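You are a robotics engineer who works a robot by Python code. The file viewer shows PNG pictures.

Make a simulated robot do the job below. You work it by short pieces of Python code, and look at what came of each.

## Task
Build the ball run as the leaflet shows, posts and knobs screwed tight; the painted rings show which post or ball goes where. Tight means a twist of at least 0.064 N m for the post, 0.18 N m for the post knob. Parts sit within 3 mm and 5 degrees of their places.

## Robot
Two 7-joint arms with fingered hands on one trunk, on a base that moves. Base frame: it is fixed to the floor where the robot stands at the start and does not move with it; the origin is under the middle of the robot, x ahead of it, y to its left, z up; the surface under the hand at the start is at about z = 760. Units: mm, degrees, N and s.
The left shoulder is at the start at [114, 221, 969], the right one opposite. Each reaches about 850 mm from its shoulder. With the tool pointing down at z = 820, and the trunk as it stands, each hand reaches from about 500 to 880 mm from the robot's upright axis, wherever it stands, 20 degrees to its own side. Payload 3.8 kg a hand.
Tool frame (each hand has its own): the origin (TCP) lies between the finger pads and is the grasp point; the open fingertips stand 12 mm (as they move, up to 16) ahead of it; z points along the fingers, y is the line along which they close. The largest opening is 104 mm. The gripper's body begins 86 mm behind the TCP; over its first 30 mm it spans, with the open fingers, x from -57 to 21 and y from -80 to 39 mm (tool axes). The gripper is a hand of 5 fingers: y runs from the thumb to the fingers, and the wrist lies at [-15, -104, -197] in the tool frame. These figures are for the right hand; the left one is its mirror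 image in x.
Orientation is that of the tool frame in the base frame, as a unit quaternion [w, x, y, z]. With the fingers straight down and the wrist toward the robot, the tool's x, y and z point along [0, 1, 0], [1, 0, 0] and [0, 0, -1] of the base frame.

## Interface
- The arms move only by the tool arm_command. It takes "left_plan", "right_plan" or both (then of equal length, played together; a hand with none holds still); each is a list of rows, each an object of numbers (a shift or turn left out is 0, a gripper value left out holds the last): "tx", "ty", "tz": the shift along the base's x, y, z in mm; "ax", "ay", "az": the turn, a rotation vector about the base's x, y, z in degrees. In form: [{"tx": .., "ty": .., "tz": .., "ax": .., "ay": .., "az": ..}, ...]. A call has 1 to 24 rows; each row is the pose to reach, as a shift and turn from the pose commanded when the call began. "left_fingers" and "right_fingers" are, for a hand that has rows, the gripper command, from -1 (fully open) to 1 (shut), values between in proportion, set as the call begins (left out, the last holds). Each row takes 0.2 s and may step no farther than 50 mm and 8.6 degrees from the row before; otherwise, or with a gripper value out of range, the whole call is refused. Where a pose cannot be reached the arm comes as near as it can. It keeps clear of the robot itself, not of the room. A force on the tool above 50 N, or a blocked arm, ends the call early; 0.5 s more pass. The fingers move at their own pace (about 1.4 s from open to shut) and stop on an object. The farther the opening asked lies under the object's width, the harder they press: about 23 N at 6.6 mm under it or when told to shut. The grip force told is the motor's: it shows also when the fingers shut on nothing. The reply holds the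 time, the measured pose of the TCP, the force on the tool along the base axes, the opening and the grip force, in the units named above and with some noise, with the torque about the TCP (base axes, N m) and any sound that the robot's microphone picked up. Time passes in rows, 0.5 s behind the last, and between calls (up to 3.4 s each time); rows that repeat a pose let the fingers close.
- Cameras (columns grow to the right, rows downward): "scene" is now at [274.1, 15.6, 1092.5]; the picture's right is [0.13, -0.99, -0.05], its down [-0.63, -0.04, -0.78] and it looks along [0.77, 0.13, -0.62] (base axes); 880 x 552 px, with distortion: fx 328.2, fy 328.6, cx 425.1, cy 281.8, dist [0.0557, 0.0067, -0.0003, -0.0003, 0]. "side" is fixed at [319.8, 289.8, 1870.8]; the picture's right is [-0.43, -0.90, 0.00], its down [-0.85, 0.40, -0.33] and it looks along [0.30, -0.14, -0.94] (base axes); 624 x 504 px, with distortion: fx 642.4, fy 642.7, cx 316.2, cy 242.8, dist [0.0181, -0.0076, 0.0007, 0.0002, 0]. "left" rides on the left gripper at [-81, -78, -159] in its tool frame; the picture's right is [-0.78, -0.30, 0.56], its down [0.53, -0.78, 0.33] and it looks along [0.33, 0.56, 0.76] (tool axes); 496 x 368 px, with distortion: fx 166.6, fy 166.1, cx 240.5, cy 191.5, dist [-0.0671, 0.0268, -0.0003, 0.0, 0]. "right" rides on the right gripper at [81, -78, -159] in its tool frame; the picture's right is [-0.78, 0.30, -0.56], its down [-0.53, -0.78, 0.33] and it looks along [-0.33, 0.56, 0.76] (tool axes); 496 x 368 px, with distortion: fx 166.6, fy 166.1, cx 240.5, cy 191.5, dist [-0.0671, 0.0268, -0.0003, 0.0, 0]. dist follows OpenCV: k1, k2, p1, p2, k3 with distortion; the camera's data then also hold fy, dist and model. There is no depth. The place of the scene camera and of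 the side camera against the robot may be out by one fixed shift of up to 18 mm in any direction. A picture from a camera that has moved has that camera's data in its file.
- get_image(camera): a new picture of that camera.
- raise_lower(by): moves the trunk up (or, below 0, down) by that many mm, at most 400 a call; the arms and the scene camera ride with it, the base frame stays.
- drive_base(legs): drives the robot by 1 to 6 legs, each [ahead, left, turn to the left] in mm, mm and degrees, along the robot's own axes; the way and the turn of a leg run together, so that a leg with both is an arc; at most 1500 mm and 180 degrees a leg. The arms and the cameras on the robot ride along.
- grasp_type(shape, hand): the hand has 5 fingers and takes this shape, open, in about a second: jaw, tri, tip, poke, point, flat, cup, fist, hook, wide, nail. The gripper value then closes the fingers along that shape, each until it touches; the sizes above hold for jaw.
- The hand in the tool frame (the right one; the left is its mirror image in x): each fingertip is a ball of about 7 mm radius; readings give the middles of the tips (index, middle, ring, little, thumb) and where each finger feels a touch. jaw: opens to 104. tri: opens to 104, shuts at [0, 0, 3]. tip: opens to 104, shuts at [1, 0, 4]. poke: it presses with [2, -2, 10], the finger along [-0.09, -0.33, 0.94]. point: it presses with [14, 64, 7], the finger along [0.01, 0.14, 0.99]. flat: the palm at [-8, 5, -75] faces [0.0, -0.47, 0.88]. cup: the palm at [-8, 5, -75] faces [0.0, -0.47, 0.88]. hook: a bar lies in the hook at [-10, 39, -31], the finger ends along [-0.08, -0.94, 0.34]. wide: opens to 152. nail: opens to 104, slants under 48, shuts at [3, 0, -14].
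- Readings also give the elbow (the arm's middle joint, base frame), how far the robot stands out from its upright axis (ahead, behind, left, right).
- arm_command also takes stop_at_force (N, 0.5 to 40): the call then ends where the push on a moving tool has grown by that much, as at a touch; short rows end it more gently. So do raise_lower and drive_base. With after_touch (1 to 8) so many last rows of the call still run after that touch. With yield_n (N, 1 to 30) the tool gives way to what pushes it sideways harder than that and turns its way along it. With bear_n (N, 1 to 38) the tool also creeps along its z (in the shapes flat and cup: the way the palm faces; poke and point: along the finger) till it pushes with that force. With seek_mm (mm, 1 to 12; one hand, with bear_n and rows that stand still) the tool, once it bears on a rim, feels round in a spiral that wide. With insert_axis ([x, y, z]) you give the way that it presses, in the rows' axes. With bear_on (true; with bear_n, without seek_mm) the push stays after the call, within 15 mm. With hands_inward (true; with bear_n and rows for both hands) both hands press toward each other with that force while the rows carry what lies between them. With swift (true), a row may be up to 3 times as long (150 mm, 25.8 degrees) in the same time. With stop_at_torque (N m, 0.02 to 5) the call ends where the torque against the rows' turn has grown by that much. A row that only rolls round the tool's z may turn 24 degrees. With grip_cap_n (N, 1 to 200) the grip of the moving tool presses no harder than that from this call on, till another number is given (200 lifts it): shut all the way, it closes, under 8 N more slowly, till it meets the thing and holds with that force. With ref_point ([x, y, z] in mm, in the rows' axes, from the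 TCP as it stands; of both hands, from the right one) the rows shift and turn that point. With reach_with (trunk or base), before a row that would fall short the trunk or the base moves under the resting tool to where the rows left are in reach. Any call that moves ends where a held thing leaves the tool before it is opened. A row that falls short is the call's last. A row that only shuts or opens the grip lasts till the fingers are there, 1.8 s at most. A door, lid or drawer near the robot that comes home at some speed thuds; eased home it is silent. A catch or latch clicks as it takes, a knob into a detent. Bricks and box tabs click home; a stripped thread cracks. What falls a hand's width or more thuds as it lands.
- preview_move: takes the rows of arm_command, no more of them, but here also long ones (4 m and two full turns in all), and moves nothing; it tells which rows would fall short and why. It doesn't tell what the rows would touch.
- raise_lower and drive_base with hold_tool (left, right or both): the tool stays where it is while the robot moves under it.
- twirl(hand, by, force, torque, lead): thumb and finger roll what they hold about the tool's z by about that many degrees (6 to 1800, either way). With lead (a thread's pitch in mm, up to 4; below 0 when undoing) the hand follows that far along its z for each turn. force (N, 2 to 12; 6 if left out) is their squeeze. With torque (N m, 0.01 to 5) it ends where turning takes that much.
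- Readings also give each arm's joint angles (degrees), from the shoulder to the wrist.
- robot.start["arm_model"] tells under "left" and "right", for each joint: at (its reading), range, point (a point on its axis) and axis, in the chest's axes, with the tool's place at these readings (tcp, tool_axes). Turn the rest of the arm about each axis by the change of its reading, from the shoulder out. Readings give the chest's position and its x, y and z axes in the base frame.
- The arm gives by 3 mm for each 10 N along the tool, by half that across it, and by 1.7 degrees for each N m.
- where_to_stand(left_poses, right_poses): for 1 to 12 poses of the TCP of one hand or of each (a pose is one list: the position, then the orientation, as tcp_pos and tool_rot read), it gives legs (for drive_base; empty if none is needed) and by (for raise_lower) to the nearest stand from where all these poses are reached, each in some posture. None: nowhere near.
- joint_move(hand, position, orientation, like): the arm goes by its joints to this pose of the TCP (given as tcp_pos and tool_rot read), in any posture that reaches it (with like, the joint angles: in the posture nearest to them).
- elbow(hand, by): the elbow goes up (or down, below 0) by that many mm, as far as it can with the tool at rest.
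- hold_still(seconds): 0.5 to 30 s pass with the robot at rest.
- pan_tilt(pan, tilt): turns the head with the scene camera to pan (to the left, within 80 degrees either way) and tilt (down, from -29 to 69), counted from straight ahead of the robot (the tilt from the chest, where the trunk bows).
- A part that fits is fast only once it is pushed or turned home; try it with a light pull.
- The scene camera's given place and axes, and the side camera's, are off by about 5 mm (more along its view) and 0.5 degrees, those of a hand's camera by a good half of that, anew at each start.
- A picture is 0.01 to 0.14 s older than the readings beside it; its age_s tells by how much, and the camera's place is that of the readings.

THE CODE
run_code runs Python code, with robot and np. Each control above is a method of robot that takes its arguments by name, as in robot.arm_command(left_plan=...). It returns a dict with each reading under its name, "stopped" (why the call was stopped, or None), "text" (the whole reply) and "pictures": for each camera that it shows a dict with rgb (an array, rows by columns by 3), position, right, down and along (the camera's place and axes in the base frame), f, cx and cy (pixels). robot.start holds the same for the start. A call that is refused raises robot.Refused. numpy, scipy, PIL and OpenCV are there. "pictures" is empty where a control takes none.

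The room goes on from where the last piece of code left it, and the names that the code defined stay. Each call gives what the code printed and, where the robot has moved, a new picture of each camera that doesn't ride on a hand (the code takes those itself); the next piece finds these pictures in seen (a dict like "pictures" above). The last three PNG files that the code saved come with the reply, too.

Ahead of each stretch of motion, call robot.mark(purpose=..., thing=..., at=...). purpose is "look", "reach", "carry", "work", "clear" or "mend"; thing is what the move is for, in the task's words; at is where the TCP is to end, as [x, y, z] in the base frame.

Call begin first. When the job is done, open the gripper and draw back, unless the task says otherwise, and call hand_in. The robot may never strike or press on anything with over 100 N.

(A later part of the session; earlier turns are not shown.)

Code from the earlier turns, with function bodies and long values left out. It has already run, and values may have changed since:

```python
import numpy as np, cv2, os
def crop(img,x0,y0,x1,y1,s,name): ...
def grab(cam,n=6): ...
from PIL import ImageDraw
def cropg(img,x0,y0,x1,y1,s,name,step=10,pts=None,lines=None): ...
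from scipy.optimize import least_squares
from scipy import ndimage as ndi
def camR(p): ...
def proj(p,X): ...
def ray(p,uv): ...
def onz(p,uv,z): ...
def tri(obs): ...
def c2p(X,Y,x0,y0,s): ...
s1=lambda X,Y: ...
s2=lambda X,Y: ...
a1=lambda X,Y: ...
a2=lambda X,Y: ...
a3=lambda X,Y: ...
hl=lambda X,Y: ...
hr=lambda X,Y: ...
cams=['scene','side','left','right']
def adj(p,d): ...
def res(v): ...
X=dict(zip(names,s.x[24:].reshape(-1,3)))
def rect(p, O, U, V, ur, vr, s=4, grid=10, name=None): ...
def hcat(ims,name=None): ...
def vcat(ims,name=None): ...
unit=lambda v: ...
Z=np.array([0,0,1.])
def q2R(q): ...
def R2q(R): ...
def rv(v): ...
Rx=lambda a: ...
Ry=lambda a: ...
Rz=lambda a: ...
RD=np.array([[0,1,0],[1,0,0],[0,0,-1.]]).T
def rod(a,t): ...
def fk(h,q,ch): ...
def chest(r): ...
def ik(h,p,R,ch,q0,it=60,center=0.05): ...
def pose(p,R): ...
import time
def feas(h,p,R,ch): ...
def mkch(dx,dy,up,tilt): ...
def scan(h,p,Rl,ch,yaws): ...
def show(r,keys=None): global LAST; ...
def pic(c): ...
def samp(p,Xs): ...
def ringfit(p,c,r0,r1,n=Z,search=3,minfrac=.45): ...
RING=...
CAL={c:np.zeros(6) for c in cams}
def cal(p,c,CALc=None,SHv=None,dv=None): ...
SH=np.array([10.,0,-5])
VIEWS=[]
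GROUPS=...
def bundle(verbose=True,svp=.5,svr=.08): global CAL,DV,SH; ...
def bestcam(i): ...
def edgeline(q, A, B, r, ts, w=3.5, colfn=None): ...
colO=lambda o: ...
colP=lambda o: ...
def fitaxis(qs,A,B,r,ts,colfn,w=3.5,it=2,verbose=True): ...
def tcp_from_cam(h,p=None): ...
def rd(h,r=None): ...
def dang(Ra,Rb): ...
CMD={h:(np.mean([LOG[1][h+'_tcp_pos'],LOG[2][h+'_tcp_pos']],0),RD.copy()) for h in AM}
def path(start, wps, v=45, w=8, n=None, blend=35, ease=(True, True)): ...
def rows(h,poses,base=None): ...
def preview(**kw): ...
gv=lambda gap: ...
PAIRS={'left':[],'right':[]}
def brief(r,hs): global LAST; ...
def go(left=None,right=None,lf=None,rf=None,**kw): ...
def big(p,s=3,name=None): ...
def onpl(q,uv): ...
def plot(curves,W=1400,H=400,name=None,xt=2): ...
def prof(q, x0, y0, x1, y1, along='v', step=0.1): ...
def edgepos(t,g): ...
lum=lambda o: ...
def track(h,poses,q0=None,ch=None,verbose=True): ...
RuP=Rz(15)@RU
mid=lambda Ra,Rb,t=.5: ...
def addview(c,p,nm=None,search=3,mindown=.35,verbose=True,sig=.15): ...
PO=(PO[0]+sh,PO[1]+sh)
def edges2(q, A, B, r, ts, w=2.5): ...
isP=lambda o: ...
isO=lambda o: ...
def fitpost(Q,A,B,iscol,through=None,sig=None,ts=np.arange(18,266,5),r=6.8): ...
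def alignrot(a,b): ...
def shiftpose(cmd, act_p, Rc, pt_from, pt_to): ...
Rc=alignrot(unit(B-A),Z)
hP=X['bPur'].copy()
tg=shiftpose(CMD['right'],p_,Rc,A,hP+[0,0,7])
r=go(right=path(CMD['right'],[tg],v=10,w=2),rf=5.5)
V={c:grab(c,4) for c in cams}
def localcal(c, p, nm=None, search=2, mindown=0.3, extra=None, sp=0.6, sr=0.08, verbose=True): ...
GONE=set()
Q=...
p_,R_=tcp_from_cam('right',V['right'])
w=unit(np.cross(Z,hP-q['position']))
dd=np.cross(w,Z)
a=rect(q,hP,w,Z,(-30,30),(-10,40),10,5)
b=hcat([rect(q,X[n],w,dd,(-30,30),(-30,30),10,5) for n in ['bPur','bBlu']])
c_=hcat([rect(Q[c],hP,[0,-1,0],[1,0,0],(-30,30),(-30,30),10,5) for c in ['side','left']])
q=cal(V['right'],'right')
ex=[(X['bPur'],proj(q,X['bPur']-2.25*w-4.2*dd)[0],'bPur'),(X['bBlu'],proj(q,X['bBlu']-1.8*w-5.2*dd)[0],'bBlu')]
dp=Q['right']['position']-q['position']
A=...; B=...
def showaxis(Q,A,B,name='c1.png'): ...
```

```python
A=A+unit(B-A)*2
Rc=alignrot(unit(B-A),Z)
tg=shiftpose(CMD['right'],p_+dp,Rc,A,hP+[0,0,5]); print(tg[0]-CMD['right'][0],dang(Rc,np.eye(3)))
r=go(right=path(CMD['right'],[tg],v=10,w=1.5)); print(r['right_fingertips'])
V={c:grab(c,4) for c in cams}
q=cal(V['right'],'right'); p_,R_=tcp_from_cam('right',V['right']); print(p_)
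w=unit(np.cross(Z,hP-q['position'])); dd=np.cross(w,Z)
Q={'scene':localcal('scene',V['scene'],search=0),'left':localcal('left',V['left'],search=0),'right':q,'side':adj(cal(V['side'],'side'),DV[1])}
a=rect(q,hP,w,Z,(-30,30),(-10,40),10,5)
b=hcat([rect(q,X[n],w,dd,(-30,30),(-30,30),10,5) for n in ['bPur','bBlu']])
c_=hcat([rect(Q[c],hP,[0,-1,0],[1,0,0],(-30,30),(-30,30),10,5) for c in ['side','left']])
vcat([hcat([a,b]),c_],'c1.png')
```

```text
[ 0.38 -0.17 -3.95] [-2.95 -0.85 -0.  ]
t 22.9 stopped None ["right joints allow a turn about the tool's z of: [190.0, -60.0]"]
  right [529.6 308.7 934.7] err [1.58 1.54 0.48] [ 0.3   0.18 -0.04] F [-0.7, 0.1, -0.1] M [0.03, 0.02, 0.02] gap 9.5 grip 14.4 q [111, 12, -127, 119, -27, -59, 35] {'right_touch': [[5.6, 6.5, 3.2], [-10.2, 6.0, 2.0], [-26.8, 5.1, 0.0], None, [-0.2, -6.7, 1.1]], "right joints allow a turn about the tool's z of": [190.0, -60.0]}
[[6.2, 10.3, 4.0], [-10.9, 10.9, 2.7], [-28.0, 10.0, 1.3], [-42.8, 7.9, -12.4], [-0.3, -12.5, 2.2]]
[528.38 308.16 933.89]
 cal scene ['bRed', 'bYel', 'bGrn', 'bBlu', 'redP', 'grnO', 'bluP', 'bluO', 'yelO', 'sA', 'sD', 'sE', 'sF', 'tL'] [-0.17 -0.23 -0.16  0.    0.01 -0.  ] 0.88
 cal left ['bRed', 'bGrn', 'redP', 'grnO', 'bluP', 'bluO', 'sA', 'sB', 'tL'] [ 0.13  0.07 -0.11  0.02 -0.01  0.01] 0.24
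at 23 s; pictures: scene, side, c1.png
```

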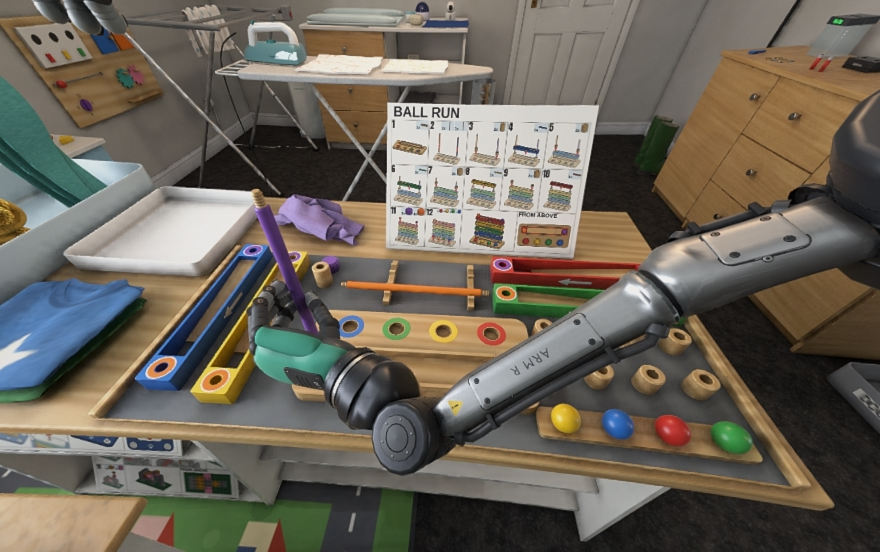

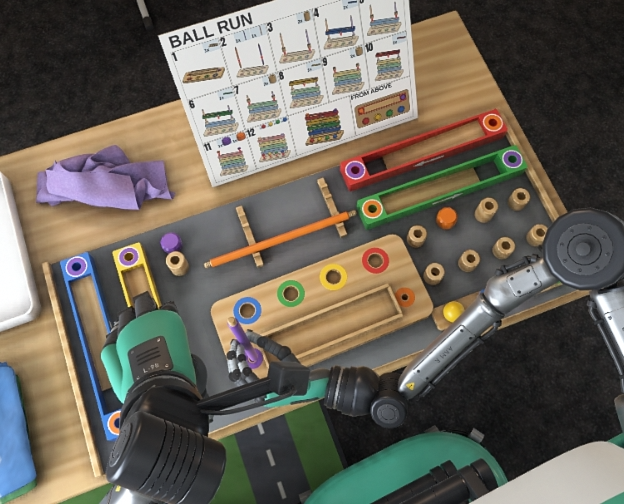

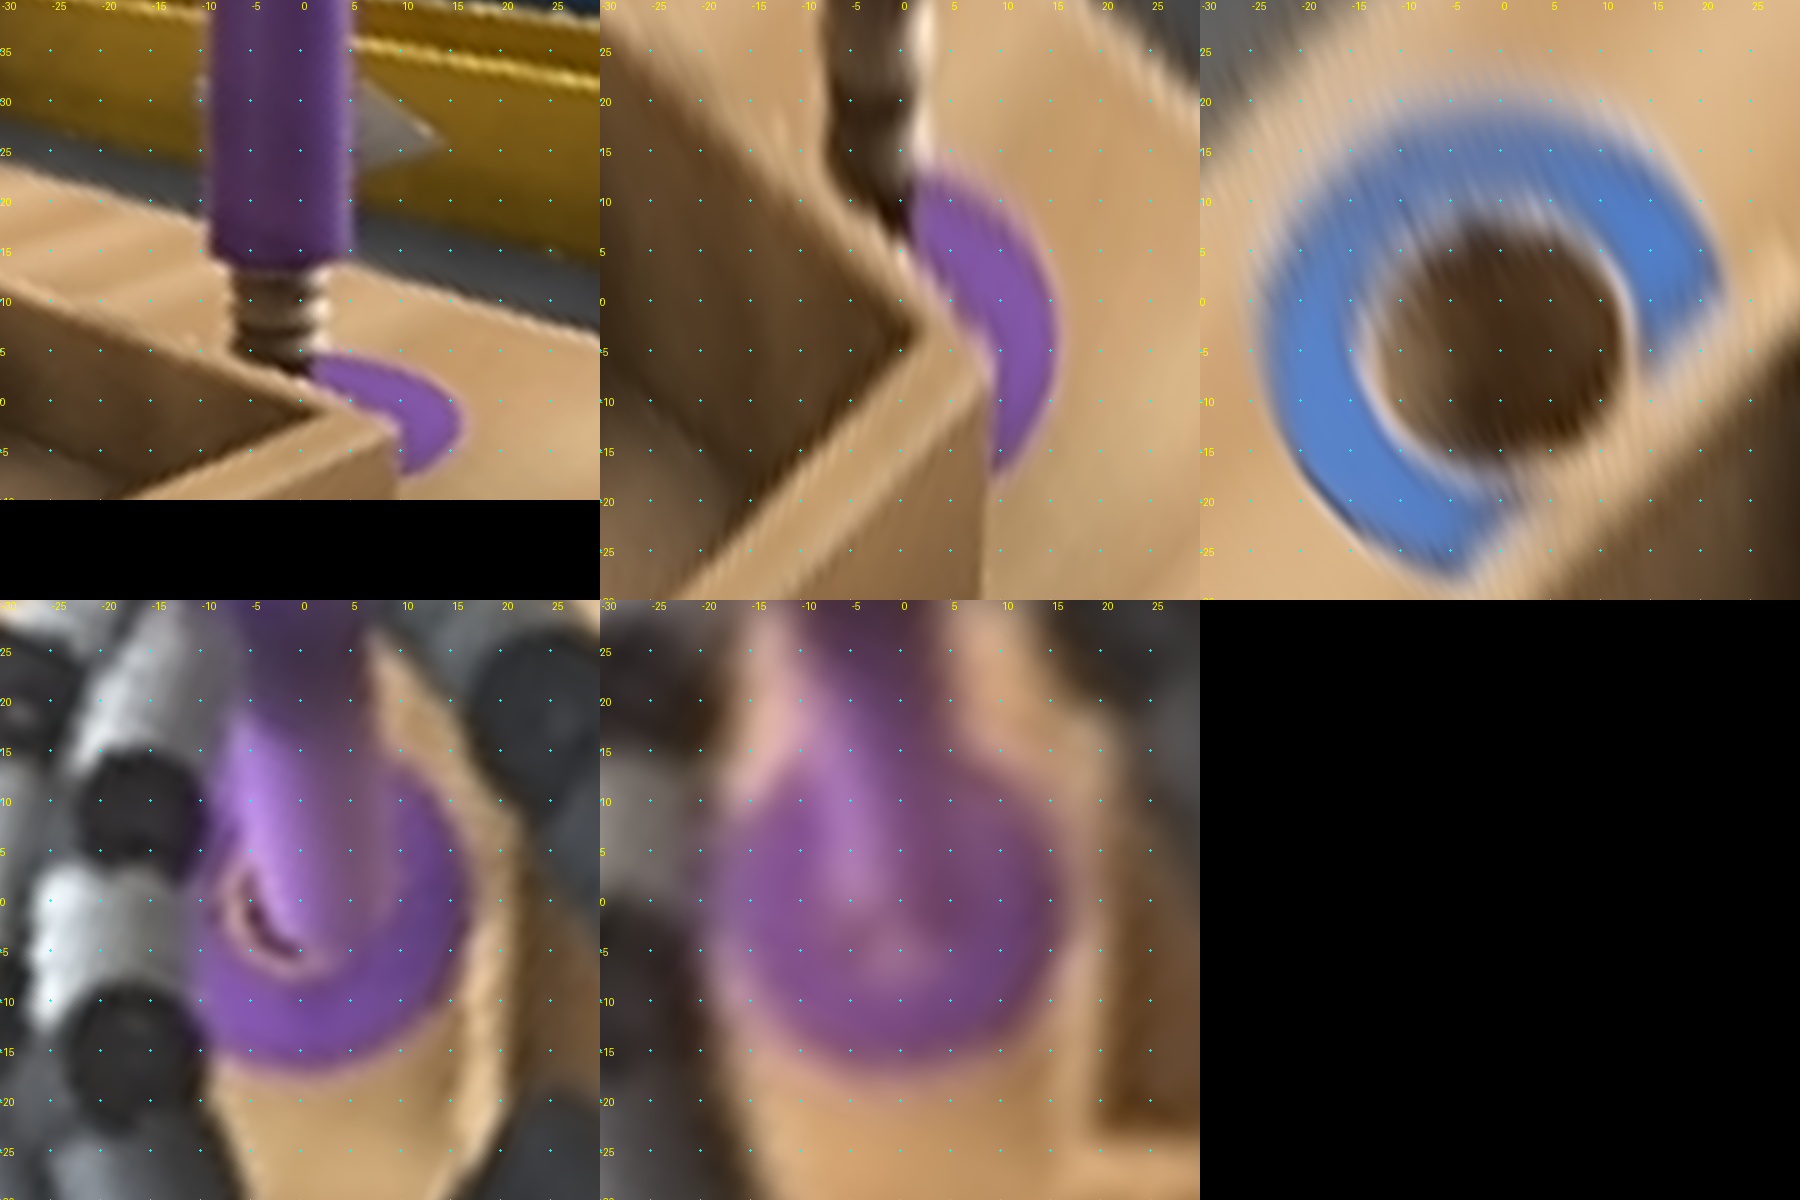

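```python
ex=[(X['bPur'],proj(q,X['bPur']-1.2*w-3.5*dd)[0],'bPur'),(X['bBlu'],proj(q,X['bBlu']-1.0*w-4.7*dd)[0],'bBlu')]
Q['right']=localcal('right',V['right'],nm=['tL'],extra=ex,sp=1.5,sr=.2); dp=Q['right']['position']-q['position']
A,B=fitpost(Q,hP+[0,-1,4],hP+[0,2,289],isP,through=(p_+dp+R_@[0,-.4,1],1.5))
print(A-hP,p_+dp)
showaxis(Q,A,B)
rect(Q['side'],hP,[0,-1,0],[1,0,0],(-20,20),(-20,30),16,2,'c2.png')
```

```text
cal right ['bPur', 'bBlu'] [ 1.47  2.37  0.02  0.   -0.13  0.22] 0.69
  scene 29 t 88.0 263.0 res [0.07 0.18 0.61] r 6.97
  left 16 t 83.0 258.0 res [-0.98 -0.65 -0.39] r 6.45
  right 18 t 18.0 263.0 res [-0.26 -0.14 -0.07] r 6.88
  side 28 t 18.0 253.0 res [0.02 0.3  0.41] r 6.63
  sd [1.13 0.87 1.41 0.76] A [525.02 305.14 795.56] B [ 527.44  308.08 1080.56] lean [0.49 0.59]
[-2.24 -2.79  4.02] [529.85 310.53 933.91]
at 23 s; pictures: c1.png, c2.png
```

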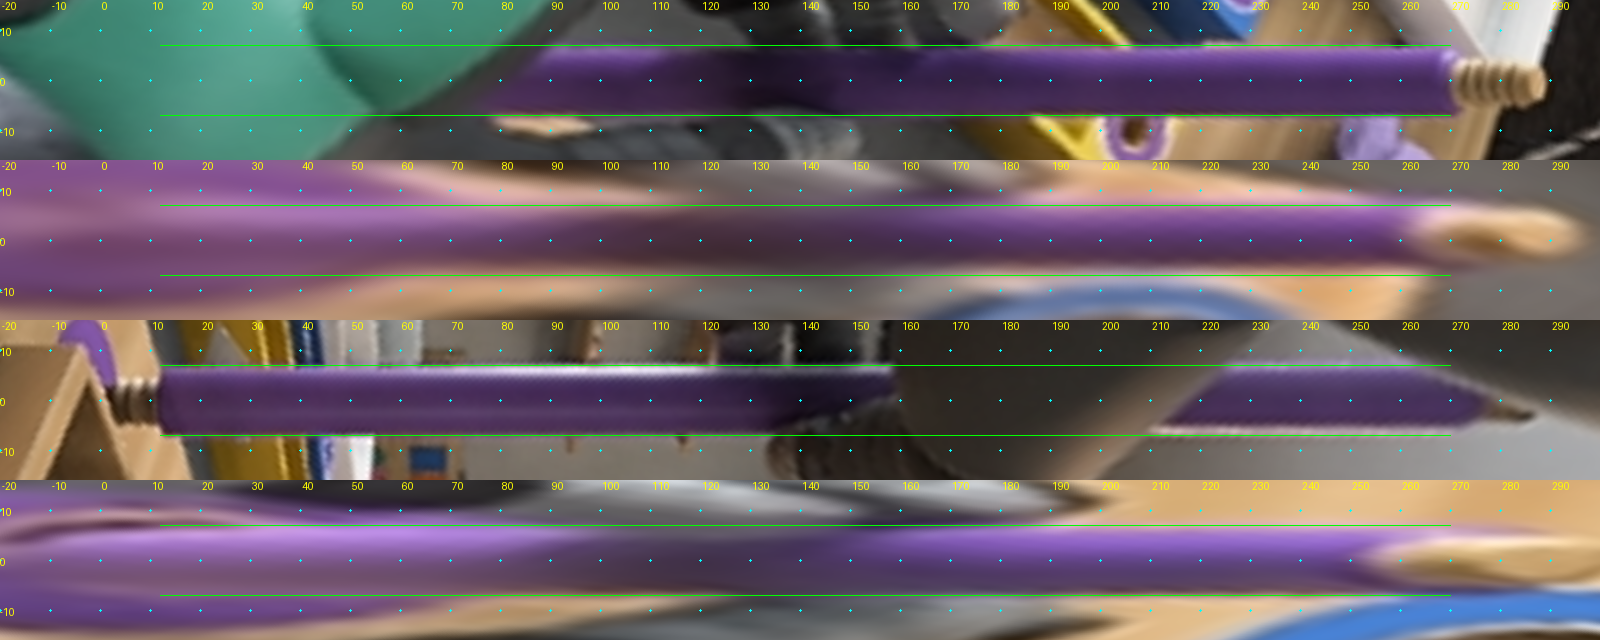

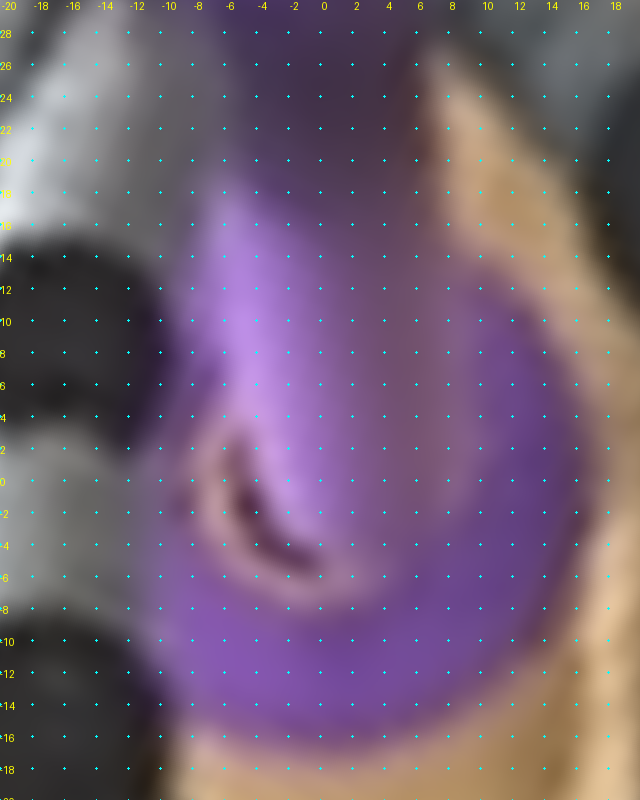

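```python
c0=CMD['right']; p0=c0[0]+[1.6,2.7,0]
ps=[(p0+[0,0,-.5],c0[1]),(p0+[0,0,-1.5],c0[1])]+[(p0+[0,0,-1.5-k*.9],c0[1]) for k in range(1,12)]
r=go(right=ps,stop_at_force=2.5); print(r['text'].split('\n')[0:1], r['right_fingertips'])
V={c:grab(c,4) for c in cams}
q=cal(V['right'],'right'); p2,R2=tcp_from_cam('right',V['right']); print(p2-p_)
hcat([rect(q,hP,w,Z,(-30,30),(-10,40),10,5),rect(adj(cal(V['side'],'side'),DV[1]),hP,[0,-1,0],[1,0,0],(-20,20),(-20,30),10,2)],'c1.png')
```

```text
t 25.8 stopped stopped in row 12 (right hand): the force on the tool changed by as much as was asked; the commanded pose now lies on the row's line, as far along as the tool got ["right joints allow a turn about the tool's z of: [190.0, -70.0]", "stopped in row 12 (right hand): the force on the tool changed by as much as was asked; the commanded pose now lies on the row's line, as far along as the tool got"]
  right [531.2 311.  924.9] err [1.58 1.14 2.08] [ 0.37  0.27 -0.13] F [0.8, -2.6, -2.1] M [0.05, 0.03, -0.02] gap 9.4 grip 14.2 q [107, 13, -125, 118, -28, -58, 32] {'right_touch': [[5.2, 6.5, 2.6], [-9.7, 4.7, 0.8], [-26.8, 3.5, -1.3], None, [0.2, -6.7, 1.7]], "right joints allow a turn about the tool's z of": [190.0, -70.0]}
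['clock: 25.8'] [[6.2, 10.3, 4.0], [-11.1, 10.0, 2.6], [-27.1, 8.7, -0.3], [-42.8, 7.9, -12.4], [-0.3, -12.5, 2.2]]
[ 1.52  2.8  -9.69]
at 26 s; pictures: scene, side, c1.png
```

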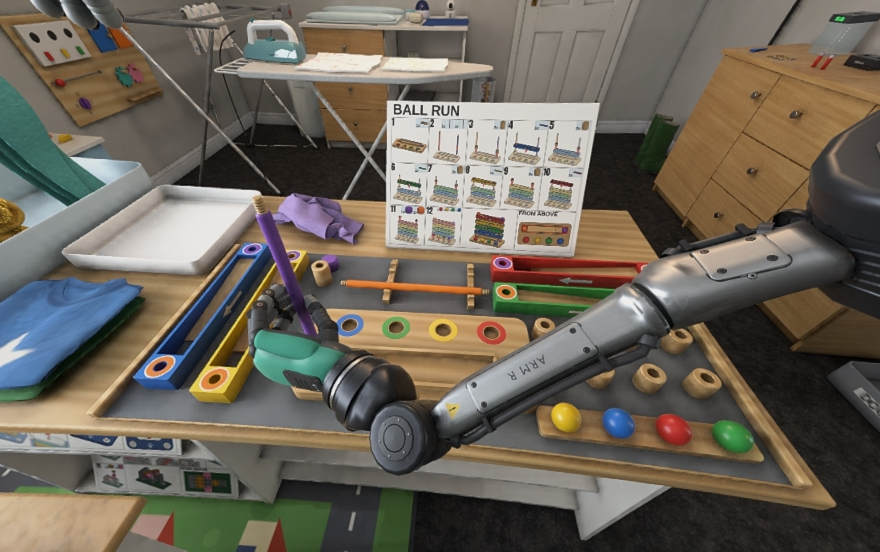

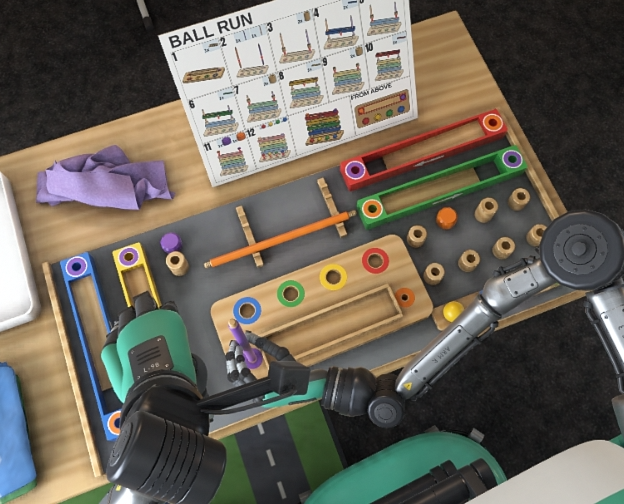

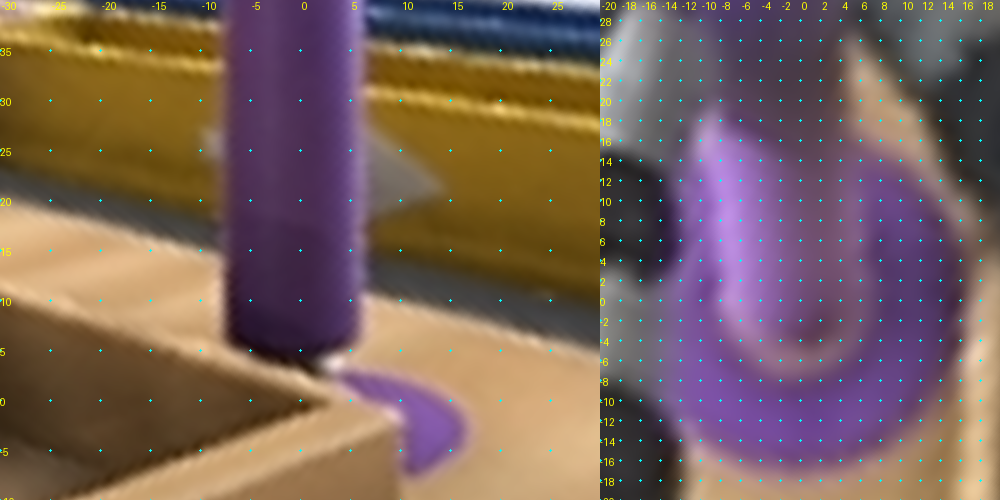

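```python
def resync(h,bias=None):
    # after a stop: commanded pose from the measured one, less the steady offset seen before
    p,R=tcp_from_cam(h); CMD[h]=(p-(np.zeros(3) if bias is None else bias),CMD[h][1])
CMD['right']=(np.array([p0[0],p0[1],c0[0][2]+(p2-p_)[2]]),c0[1])
Q={'scene':localcal('scene',V['scene'],search=0),'left':localcal('left',V['left'],search=0),'right':adj(q,np.r_[dp,0,-.13,.22]),'side':adj(cal(V['side'],'side'),DV[1])}
A,B=fitpost(Q,hP+[0,0,-4],hP+[0,1,281],isP,through=(hP,.3)); showaxis(Q,A,B)
robot.mark(purpose='reach',thing='purple post',at=[527.3,308,1055])
r=robot.grasp_type(shape='tip',hand='left'); brief(r,['left','right']); print(r['left_fingertips'])
```

```text
cal scene ['bRed', 'bYel', 'bGrn', 'bBlu', 'redP', 'grnO', 'bluP', 'bluO', 'yelP', 'yelO', 'sA', 'sD', 'sE', 'sF', 'tL'] [-0.02 -0.48 -0.16  0.02  0.01  0.02] 0.45
 cal left ['bRed', 'bGrn', 'bBlu', 'bPur', 'redP', 'grnO', 'bluP', 'bluO', 'sA', 'sB', 'tL'] [ 0.21 -0.01 -0.24  0.02 -0.02  0.01] 0.25
  scene 28 t 88.0 263.0 res [0.12 0.27 0.67] r 6.95
  left 19 t 83.0 258.0 res [-0.77 -0.5  -0.36] r 6.25
  right 20 t 18.0 263.0 res [-0.36 -0.23 -0.18] r 6.85
  side 30 t 18.0 253.0 res [-0.15  0.11  0.24] r 6.73
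  sd [0.77 0.57 1.15 0.57] A [526.93 308.56 787.54] B [ 526.38  308.15 1072.55] lean [-0.11 -0.08]
t 26.7 stopped None []
  left [ 481.8  368.  1198.1] err [-1.15  0.25  0.7 ] [ 0.24 -0.08  0.  ] F [-0.1, 0.3, -0.1] M [0.0, 0.01, 0.02] gap 97.5 grip 0.0 q [109, 56, -46, 116, 85, -115, 53] {}
  right [531.2 311.  925. ] err [1.58 1.14 0.47] [ 0.3   0.18 -0.04] F [-0.3, -2.2, -2.8] M [0.0, -0.01, 0.04] gap 9.4 grip 13.7 q [107, 13, -125, 118, -28, -58, 32] {'right_touch': [[5.9, 6.5, 2.2], [-10.1, 5.2, 2.0], [-27.8, 3.8, -1.4], None, [-0.2, -6.6, 1.1]]}
[[0.5, 58.4, 2.2], [9.5, -2.6, -41.8], [24.6, -8.1, -51.2], [36.6, -10.1, -55.6], [0.0, -59.2, 2.1]]
at 27 s; pictures: scene, side, c1.png
```

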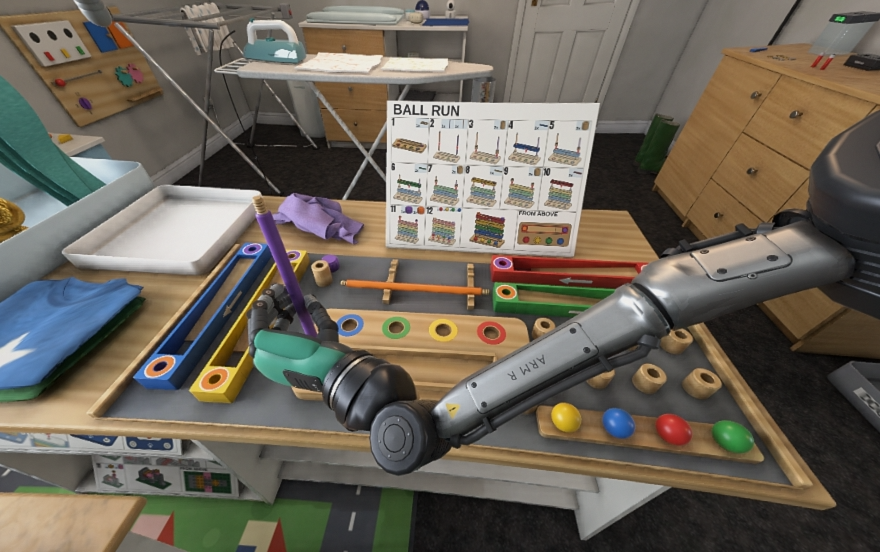

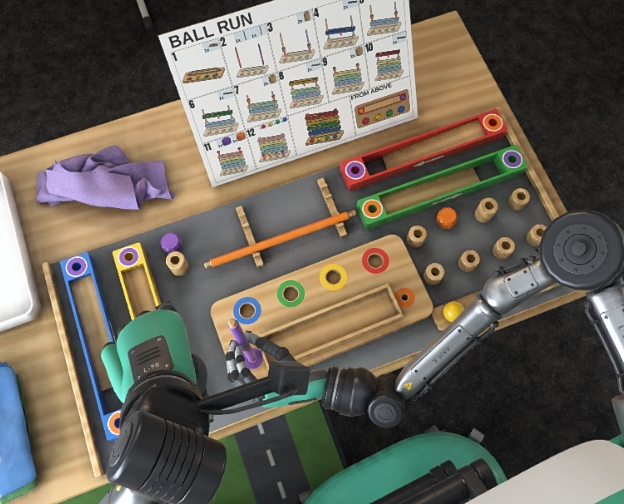

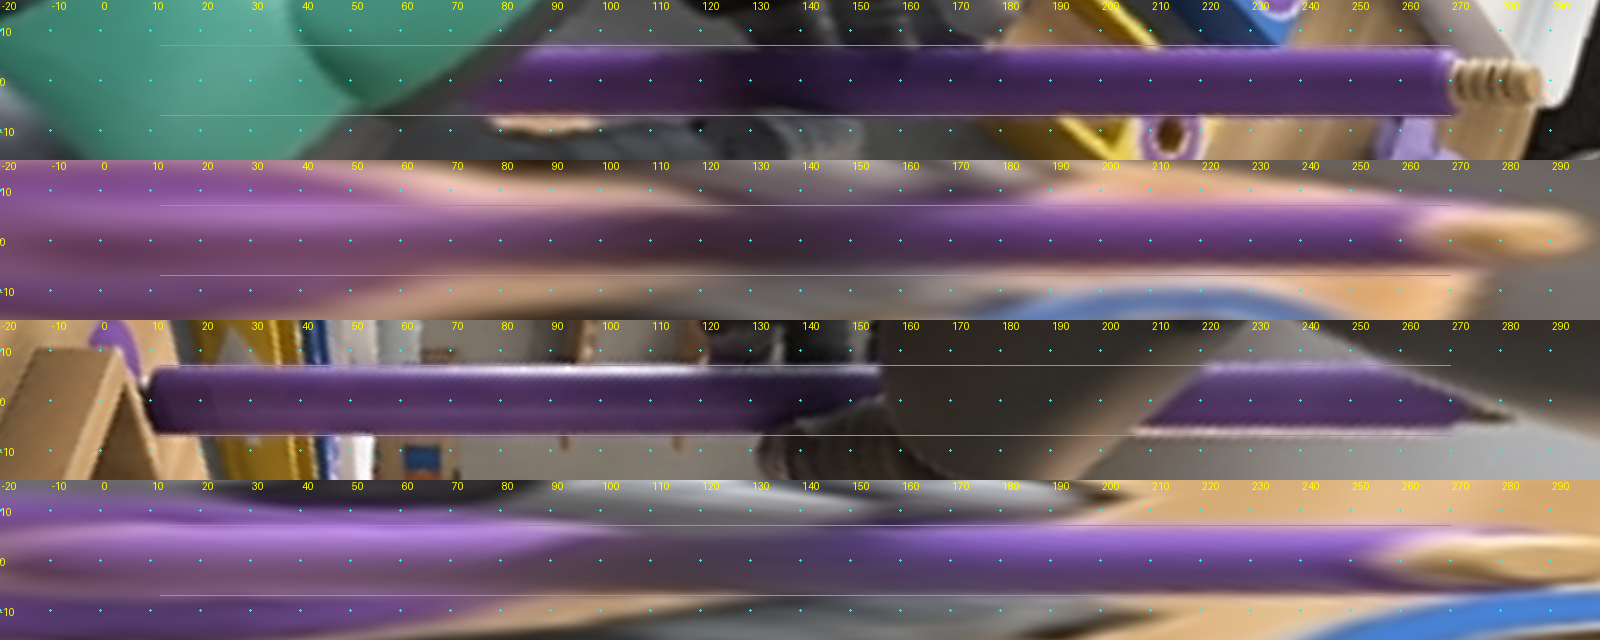

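```python
TOUCH=[('bPur',0,531.3,.8),('bPur',1,311.4,.8),('bPur',2,788.9,1.),('redP',0,758.4+4.6,1.)]
def bundle(verbose=True,svp=.25,svr=.04):
    global SH,CAL,DV
    nm=sorted({n for v in VIEWS for n in v['obs']}); ix={n:i for i,n in enumerate(nm)}; NV=len(VIEWS)
    for V_ in VIEWS:
        if 'M' not in V_: V_['M']=camR(V_['p'])
    def res(v):
        S=v[:3]; C={c:v[3+6*i:9+6*i] for i,c in enumerate(cams)}; dv=v[27:27+6*NV].reshape(-1,6); P=v[27+6*NV:].reshape(-1,3)
        out=[S/10]
        for c in cams:
            k=1 if c in('scene','side') else .6
            out+=[C[c][:3]/(k*np.array([4,4,7])),C[c][3:]/(.4*k)]
        for V_,d in zip(VIEWS,dv):
            q=cal(V_['p'],V_['c'],C[V_['c']],S,d); ns=list(V_['obs'])
            if ns: out.append(((proj(q,P[[ix[n] for n in ns]])-np.array([V_['obs'][n] for n in ns]))/V_.get('sig',.15)).ravel())
            k=.02 if V_['c']=='side' else 1
            out+=[d[:3]/(svp*k),d[3:]/(svr*k)]
        for g in GROUPS:
            zz=np.array([P[ix[n],2] for n in g if n in ix])
            if len(zz): out.append((zz-zz.mean())/.1)
        out.append(np.array([(P[ix[n],k]-val)/sg for n,k,val,sg in TOUCH]))
        return np.concatenate(out)
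    v0=np.r_[SH,np.concatenate([CAL[c] for c in cams]),np.zeros(6*NV),np.array([X[n] for n in nm]).ravel()]
    f=least_squares(res,v0,loss='soft_l1',f_scale=2.5,max_nfev=15)
    v=f.x; SH=v[:3]; CAL={c:v[3+6*i:9+6*i] for i,c in enumerate(cams)}; DV=v[27:27+6*NV].reshape(-1,6)
    old={n:X[n].copy() for n in nm}
    for n in nm: X[n]=v[27+6*NV:].reshape(-1,3)[ix[n]]
    sh=np.mean([X[n]-old[n] for n in nm],0)
    for n in X:
        if n not in nm: X[n]=X[n]+sh
    print('rms',np.sqrt(np.mean(f.fun**2)),'SH',SH,'shift',sh,'touch',f.fun[-len(TOUCH):]); print(CAL)
    if verbose:
        print(DV)
        for n in nm: print(n,X[n],end='; ')
    return sh
sh=bundle(); PO=(PO[0]+sh,PO[1]+sh)
print(); print(np.linalg.norm(X['bPur']-X['bOra']))
```

```text
rms 0.8052240463952093 SH [ 8.97  0.23 -4.9 ] shift [ 0.08 -0.09 -0.05] touch [-4.82 -4.41  2.47 -3.71]
{'scene': array([-0.07, -1.37,  1.77,  0.5 , -0.18, -0.51]), 'side': array([0.51, 0.16, 1.46, 0.04, 0.28, 0.13]), 'left': array([-1.46,  0.24, -3.16, -0.05, -0.03,  0.15]), 'right': array([ 1.83,  0.5 ,  1.33, -0.18,  0.01,  0.16])}
[[ 0.04  0.3   0.07  0.01 -0.02  0.01]
 [ 0.    0.   -0.   -0.    0.   -0.  ]
 [-0.13 -0.04  0.09 -0.01  0.03 -0.03]
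 [ 0.04  0.45 -0.17  0.17  0.01  0.11]
 [-0.06 -0.14  0.05 -0.   -0.   -0.  ]
 [ 0.07  0.02 -0.04  0.01 -0.01  0.01]
 [-0.12  0.06 -0.01  0.04  0.03  0.09]
 [-0.24 -0.08  0.1  -0.03  0.04 -0.04]
 [-0.28 -0.04  0.09 -0.02  0.03 -0.06]
 [ 0.05  0.03 -0.03  0.01 -0.02  0.01]
 [ 0.01 -0.16 -0.12 -0.01  0.02  0.  ]
 [-0.02  0.2   0.08  0.01 -0.01  0.01]
 [-0.18  0.7   0.44  0.07 -0.04  0.26]]
bBlu [605.8  283.21 791.39]; bGrn [600.82 203.77 791.42]; bOra [510.69  30.16 791.43]; bPur [527.44 307.87 791.37]; bRed [591.23  44.95 791.44]; bYel [596.33 125.14 791.44]; bluO [524.   540.15 799.43]; bluP [801.93 518.63 799.4 ]; grnO [678.31   7.52 799.32]; grnP [ 654.95 -270.05  799.44]; redO [ 736.19 -276.57  799.45]; redP [759.29   0.81 799.41]; sA [600.89 -42.5  800.71]; sB [526.31 -36.57 800.73]; sC [ 520.85 -103.93  800.73]; sD [ 515.3  -171.3   800.73]; sE [ 509.81 -238.77  800.71]; sF [ 584.01 -244.71  800.72]; tL [734.37 360.48 813.52]; tR [ 589.9  -177.42  813.51]; yelO [502.33 454.15 799.41]; yelP [780.   431.33 799.44]; 
278.2196905773526
at 27 s; pictures: none, as the robot has not moved
```

```python
def gn(res,v0,it=6,c=2.5):
    v=v0.copy()
    for k in range(it):
        r0=res(v); J=np.stack([(res(v+1e-3*e)-r0)/1e-3 for e in np.eye(len(v))],1)
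        for m in range(1):
            wgt=(1+(r0/c)**2)**-.25; st_=np.linalg.lstsq(J*wgt[:,None],-r0*wgt,rcond=None)[0]
        v=v+st_
        if np.abs(st_).max()<.03: break
    class F: pass
    f=F(); f.x=v; f.fun=res(v); f.jac=J; return f
import inspect
_ls=least_squares
def bundle2(**k):
    global least_squares
    least_squares=lambda res,v0,**kw: gn(res,v0)
    try: return bundle(**k)
    finally: least_squares=_ls
t=time.time(); sh=bundle2(); PO=(PO[0]+sh,PO[1]+sh); print(); print(np.linalg.norm(X['bPur']-X['bOra']),time.time()-t)
```

```text
rms 0.5172809805819284 SH [ 9.19  2.66 -4.78] shift [ 3.54  1.42 -3.67] touch [-1.11 -1.73 -1.05  0.37]
{'scene': array([ 1.02, -0.74,  5.12,  0.52, -0.19, -0.55]), 'side': array([-1.01,  0.08,  2.98,  0.14,  0.32,  0.08]), 'left': array([-2.16,  0.2 ,  0.57, -0.04, -0.07,  0.09]), 'right': array([-0.98, -1.54,  3.64, -0.05,  0.02,  0.08])}
[[-0.    0.07 -0.05 -0.01  0.   -0.01]
 [ 0.    0.   -0.   -0.   -0.   -0.  ]
 [-0.19 -0.12  0.11 -0.03  0.03 -0.03]
 [ 0.12  0.14  0.03  0.04 -0.02  0.01]
 [-0.04  0.03  0.13  0.   -0.01  0.  ]
 [ 0.1   0.06 -0.05  0.01 -0.01  0.02]
 [-0.06 -0.18  0.1  -0.03  0.    0.02]
 [-0.07 -0.06  0.07 -0.01  0.01 -0.01]
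 [-0.07  0.03 -0.05  0.01  0.   -0.01]
 [ 0.09  0.07 -0.05  0.02 -0.02  0.01]
 [ 0.04 -0.1  -0.08  0.01  0.    0.01]
 [ 0.24 -0.39 -0.31 -0.01  0.01 -0.08]
 [-0.1   0.69  0.19  0.02 -0.01  0.06]]
bBlu [609.07 285.29 787.83]; bGrn [604.14 205.63 787.83]; bOra [513.96  31.43 787.84]; bPur [530.41 310.01 787.85]; bRed [594.69  46.4  787.85]; bYel [599.74 126.78 787.84]; bluO [526.85 542.73 795.76]; bluP [805.58 521.46 795.75]; grnO [681.9    8.88 795.76]; grnP [ 659.07 -269.81  795.77]; redO [ 740.67 -276.35  795.77]; redP [763.37   2.18 795.76]; sA [604.58 -41.36 796.94]; sB [529.73 -35.43 796.97]; sC [ 524.33 -103.05  796.96]; sD [ 518.82 -170.72  796.96]; sE [ 513.38 -238.48  796.93]; sF [ 587.89 -244.44  796.94]; tL [737.99 362.88 809.83]; tR [ 593.7  -176.81  809.82]; yelO [505.18 456.54 795.75]; yelP [783.68 433.91 795.77]; 
279.0670698923406 4.991335153579712
at 27 s; pictures: none, as the robot has not moved
```

```python
hP=X['bPur'].copy(); hO=X['bOra'].copy()
CMD['left']=(tcp_from_cam('left')[0],CMD['left'][1])
CMD['right']=(tcp_from_cam('right')[0],CMD['right'][1])
RL=Rz(-40)@RD; tp=np.array([hP[0]+.3,hP[1]+.4,1050.])
pl=path(CMD['left'],[(tp+[0,0,75],RL),(tp+[0,0,42],RL)],v=35)
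robot.mark(purpose='reach',thing='purple post',at=tp.tolist())
r=go(left=pl,lf=30); print(r['left_fingertips'])
V={c:grab(c,3) for c in cams}
q=cal(V['left'],'left'); pl_,Rl_=tcp_from_cam('left',V['left']); print(pl_,CMD['left'][0])
Q={'scene':localcal('scene',V['scene'],search=0),'left':q,'right':cal(V['right'],'right')}
A,B=fitpost(Q,hP+[0,0,-4],hP+[0,0,281],isP,through=(hP,.3)); showaxis(Q,A,B)
cropg(V['left']['rgb'],140,130,340,330,4,'c2.png',0,proj(q,np.array(r['left_fingertips'])@Rl_.T+pl_),[proj(q,np.linspace(A,B,10))])
```

```text
t 33.1 stopped None ["left joints allow a turn about the tool's z of: [140.0, -180.0]"]
  left [ 533.3  313.8 1091.3] err [ 2.59  3.39 -0.7 ] [ 0.05 -0.1   0.16] F [-0.9, 0.2, 0.5] M [0.0, 0.0, -0.01] gap 28.4 grip 0.0 q [94, 60, -52, 115, 92, -85, 15] {"left joints allow a turn about the tool's z of": [140.0, -180.0]}
[[-0.2, 21.1, 4.3], [9.2, -3.6, -46.3], [25.1, -6.5, -55.1], [36.9, -8.6, -62.4], [-1.1, -22.6, 2.9]]
[ 533.42  312.61 1089.24] [ 530.71  310.41 1092.  ]
 cal scene ['bRed', 'bYel', 'bGrn', 'bBlu', 'redP', 'grnO', 'bluP', 'bluO', 'yelP', 'yelO', 'sA', 'sD', 'sE', 'sF', 'tL'] [-0.02 -0.24  0.02  0.01  0.    0.  ] 0.38
  scene 32 t 88.0 263.0 res [0.01 0.15 0.51] r 6.98
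  left 20 t 73.0 263.0 res [-0.65 -0.07  0.03] r 6.49
  right 18 t 18.0 263.0 res [-0.34 -0.12 -0.07] r 6.97
  sd [0.57 0.47 1.09 0.58] A [530.21 310.22 783.86] B [ 528.73  310.04 1068.85] lean [-0.3  -0.04]
at 33 s; pictures: scene, side, c1.png, c2.png
```

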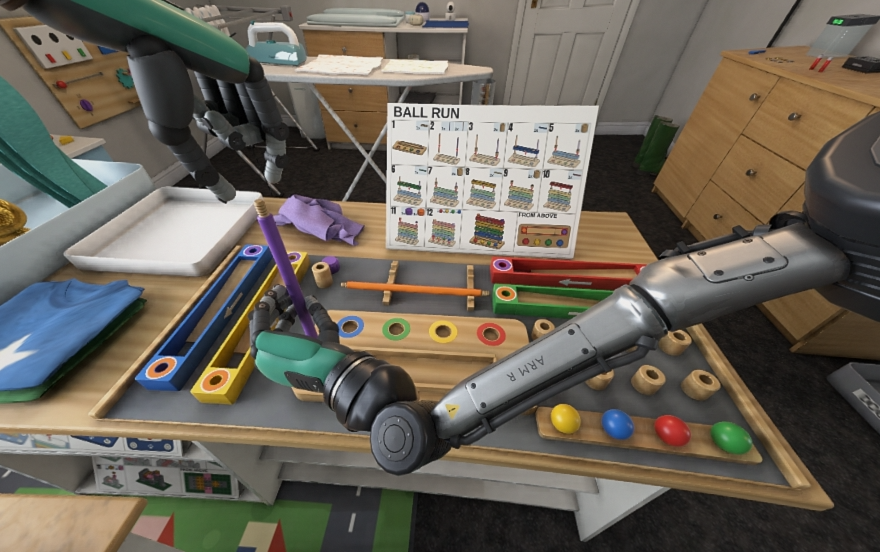

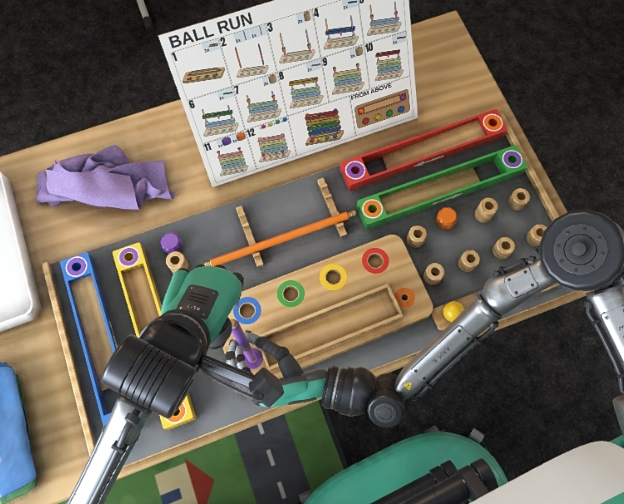

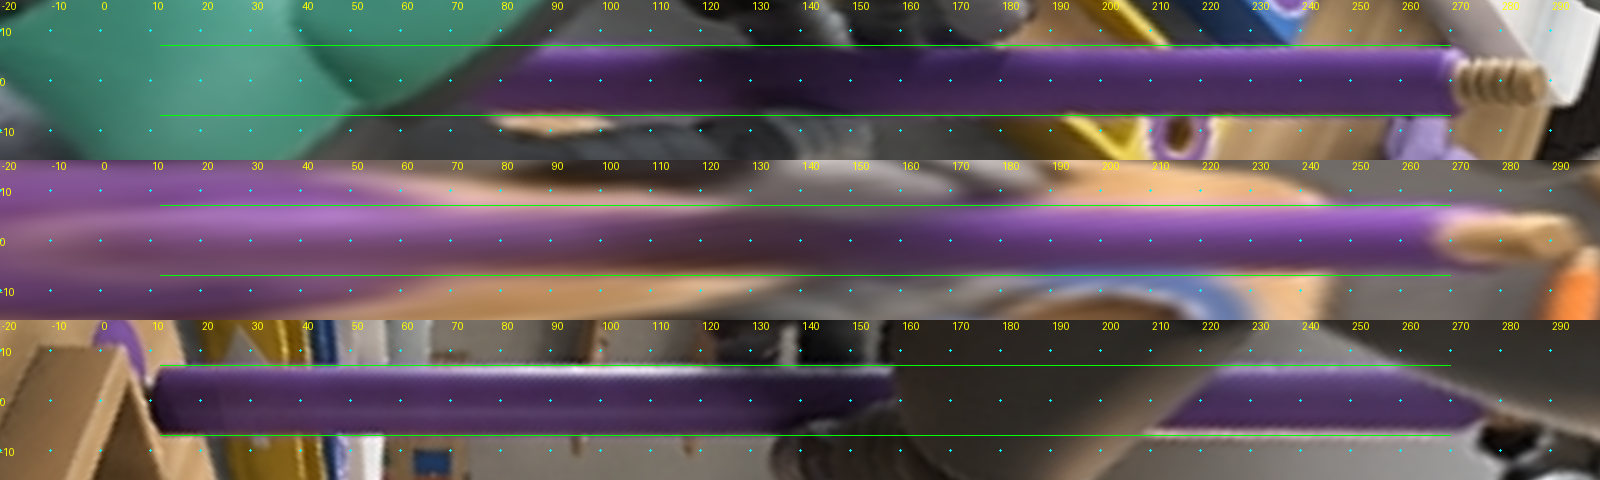

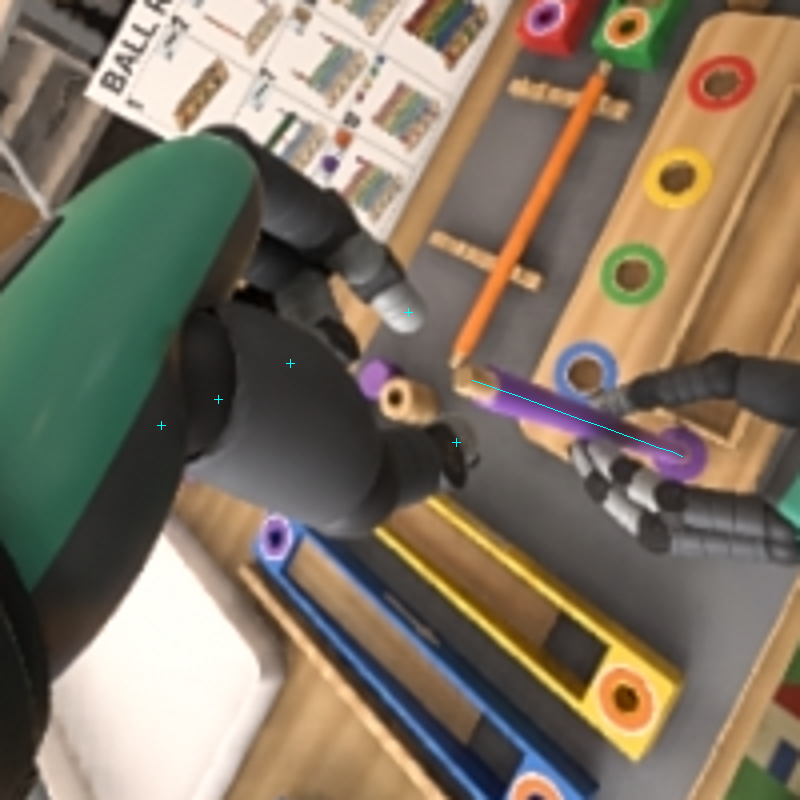

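```python
def logpair(h):
    p,R=tcp_from_cam(h); pr_,Rr=rd(h); PAIRS[h].append(np.r_[R.T@(pr_-p),R.T@dang(Rr,R)]); return p,R
def actual(h):
    # best estimate of the true tool pose: the camera's place, with the mean offset to the TCP readings
    p,R=logpair(h); a=np.array(PAIRS[h]); m=a.sum(0)/(len(a)+1); return p+R@m[:3],rv(R@m[3:])@R
PAIRS={'left':[np.r_[RD.T@np.array(d),0,0,0] for d in ([1.4,.8,1.7],[.3,.9,1.5])],'right':[np.r_[RD.T@np.array(d),0,0,0] for d in ([1.2,-.5,-.1],[-.6,-1,.8],[-1.9,0,1.2],[-1.4,.7,1.7])]+[np.r_[RuP.T@np.array(d),0,0,0] for d in ([.3,-.2,0],[.7,1,-1],[1.2,.5,.8],[1.3,0,.7])]}
def rebase(h): CMD[h]=(actual(h)[0],CMD[h][1]); return CMD[h][0]
print(rebase('left'))
tp=np.array([529.9,310.3,1051.])
r=go(left=path(CMD['left'],[(tp+[0,0,25],RL),(tp,RL)],v=14,blend=8),lf=24)
print(rebase('left'))
r=go(right=[CMD['right']],rf=26); brief(r,['left'])
V={c:grab(c,3) for c in cams}
Q={'scene':cal(V['scene'],'scene'),'left':cal(V['left'],'left'),'right':cal(V['right'],'right')}
A,B=fitpost(Q,hP+[0,0,-4],hP+[0,0,281],isP,through=(hP,.3)); showaxis(Q,A,B)
```

```text
[ 533.99  312.96 1090.55]
t 34.5 stopped None ["left joints allow a turn about the tool's z of: [170.0, -170.0]"]
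  left [ 528.7  310.8 1052.3] err [-1.2  0.5  1.3] [ 0.1  -0.21  0.16] F [-0.3, -0.8, 0.2] M [-0.03, -0.01, -0.05] gap 21.9 grip 0.0 q [89, 63, -53, 120, 89, -80, 16] {"left joints allow a turn about the tool's z of": [170.0, -170.0]}
[ 529.11  310.28 1052.33]
t 36.3 stopped None ["right joints allow a turn about the tool's z of: [190.0, -70.0]"]
  right [532.2 310.9 925.3] err [ 1.99 -0.17  0.97] [-0.09  0.04 -0.13] F [0.2, -0.5, -0.3] M [-0.02, 0.03, -0.02] gap 25.5 grip 0.1 q [107, 13, -125, 117, -28, -58, 32] {'right_mean force': [0.49, -0.19, -0.14], "right joints allow a turn about the tool's z of": [190.0, -70.0]}
t 36.3 stopped None ["right joints allow a turn about the tool's z of: [190.0, -70.0]"]
  left [ 528.6  310.7 1052.6] err [-0.51  0.42  0.27] [ 0.1  -0.21  0.16] F [-0.3, -0.8, 0.4] M [0.03, 0.02, 0.01] gap 21.9 grip 0.0 q [89, 63, -53, 120, 89, -80, 16] {'left_mean force': [-0.06, 0.03, -0.17]}
  scene 34 t 78.0 263.0 res [-0.27 -0.07  0.12] r 6.88
  left 33 t 63.0 263.0 res [-0.49  0.34  0.6 ] r 6.56
  right 16 t 18.0 263.0 res [-0.25 -0.07  0.54] r 6.91
  sd [0.46 0.29 1.22 0.63] A [530.28 310.09 783.85] B [ 526.64  308.28 1068.85] lean [-0.73 -0.36]
at 36 s; pictures: scene, side, c1.png
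```

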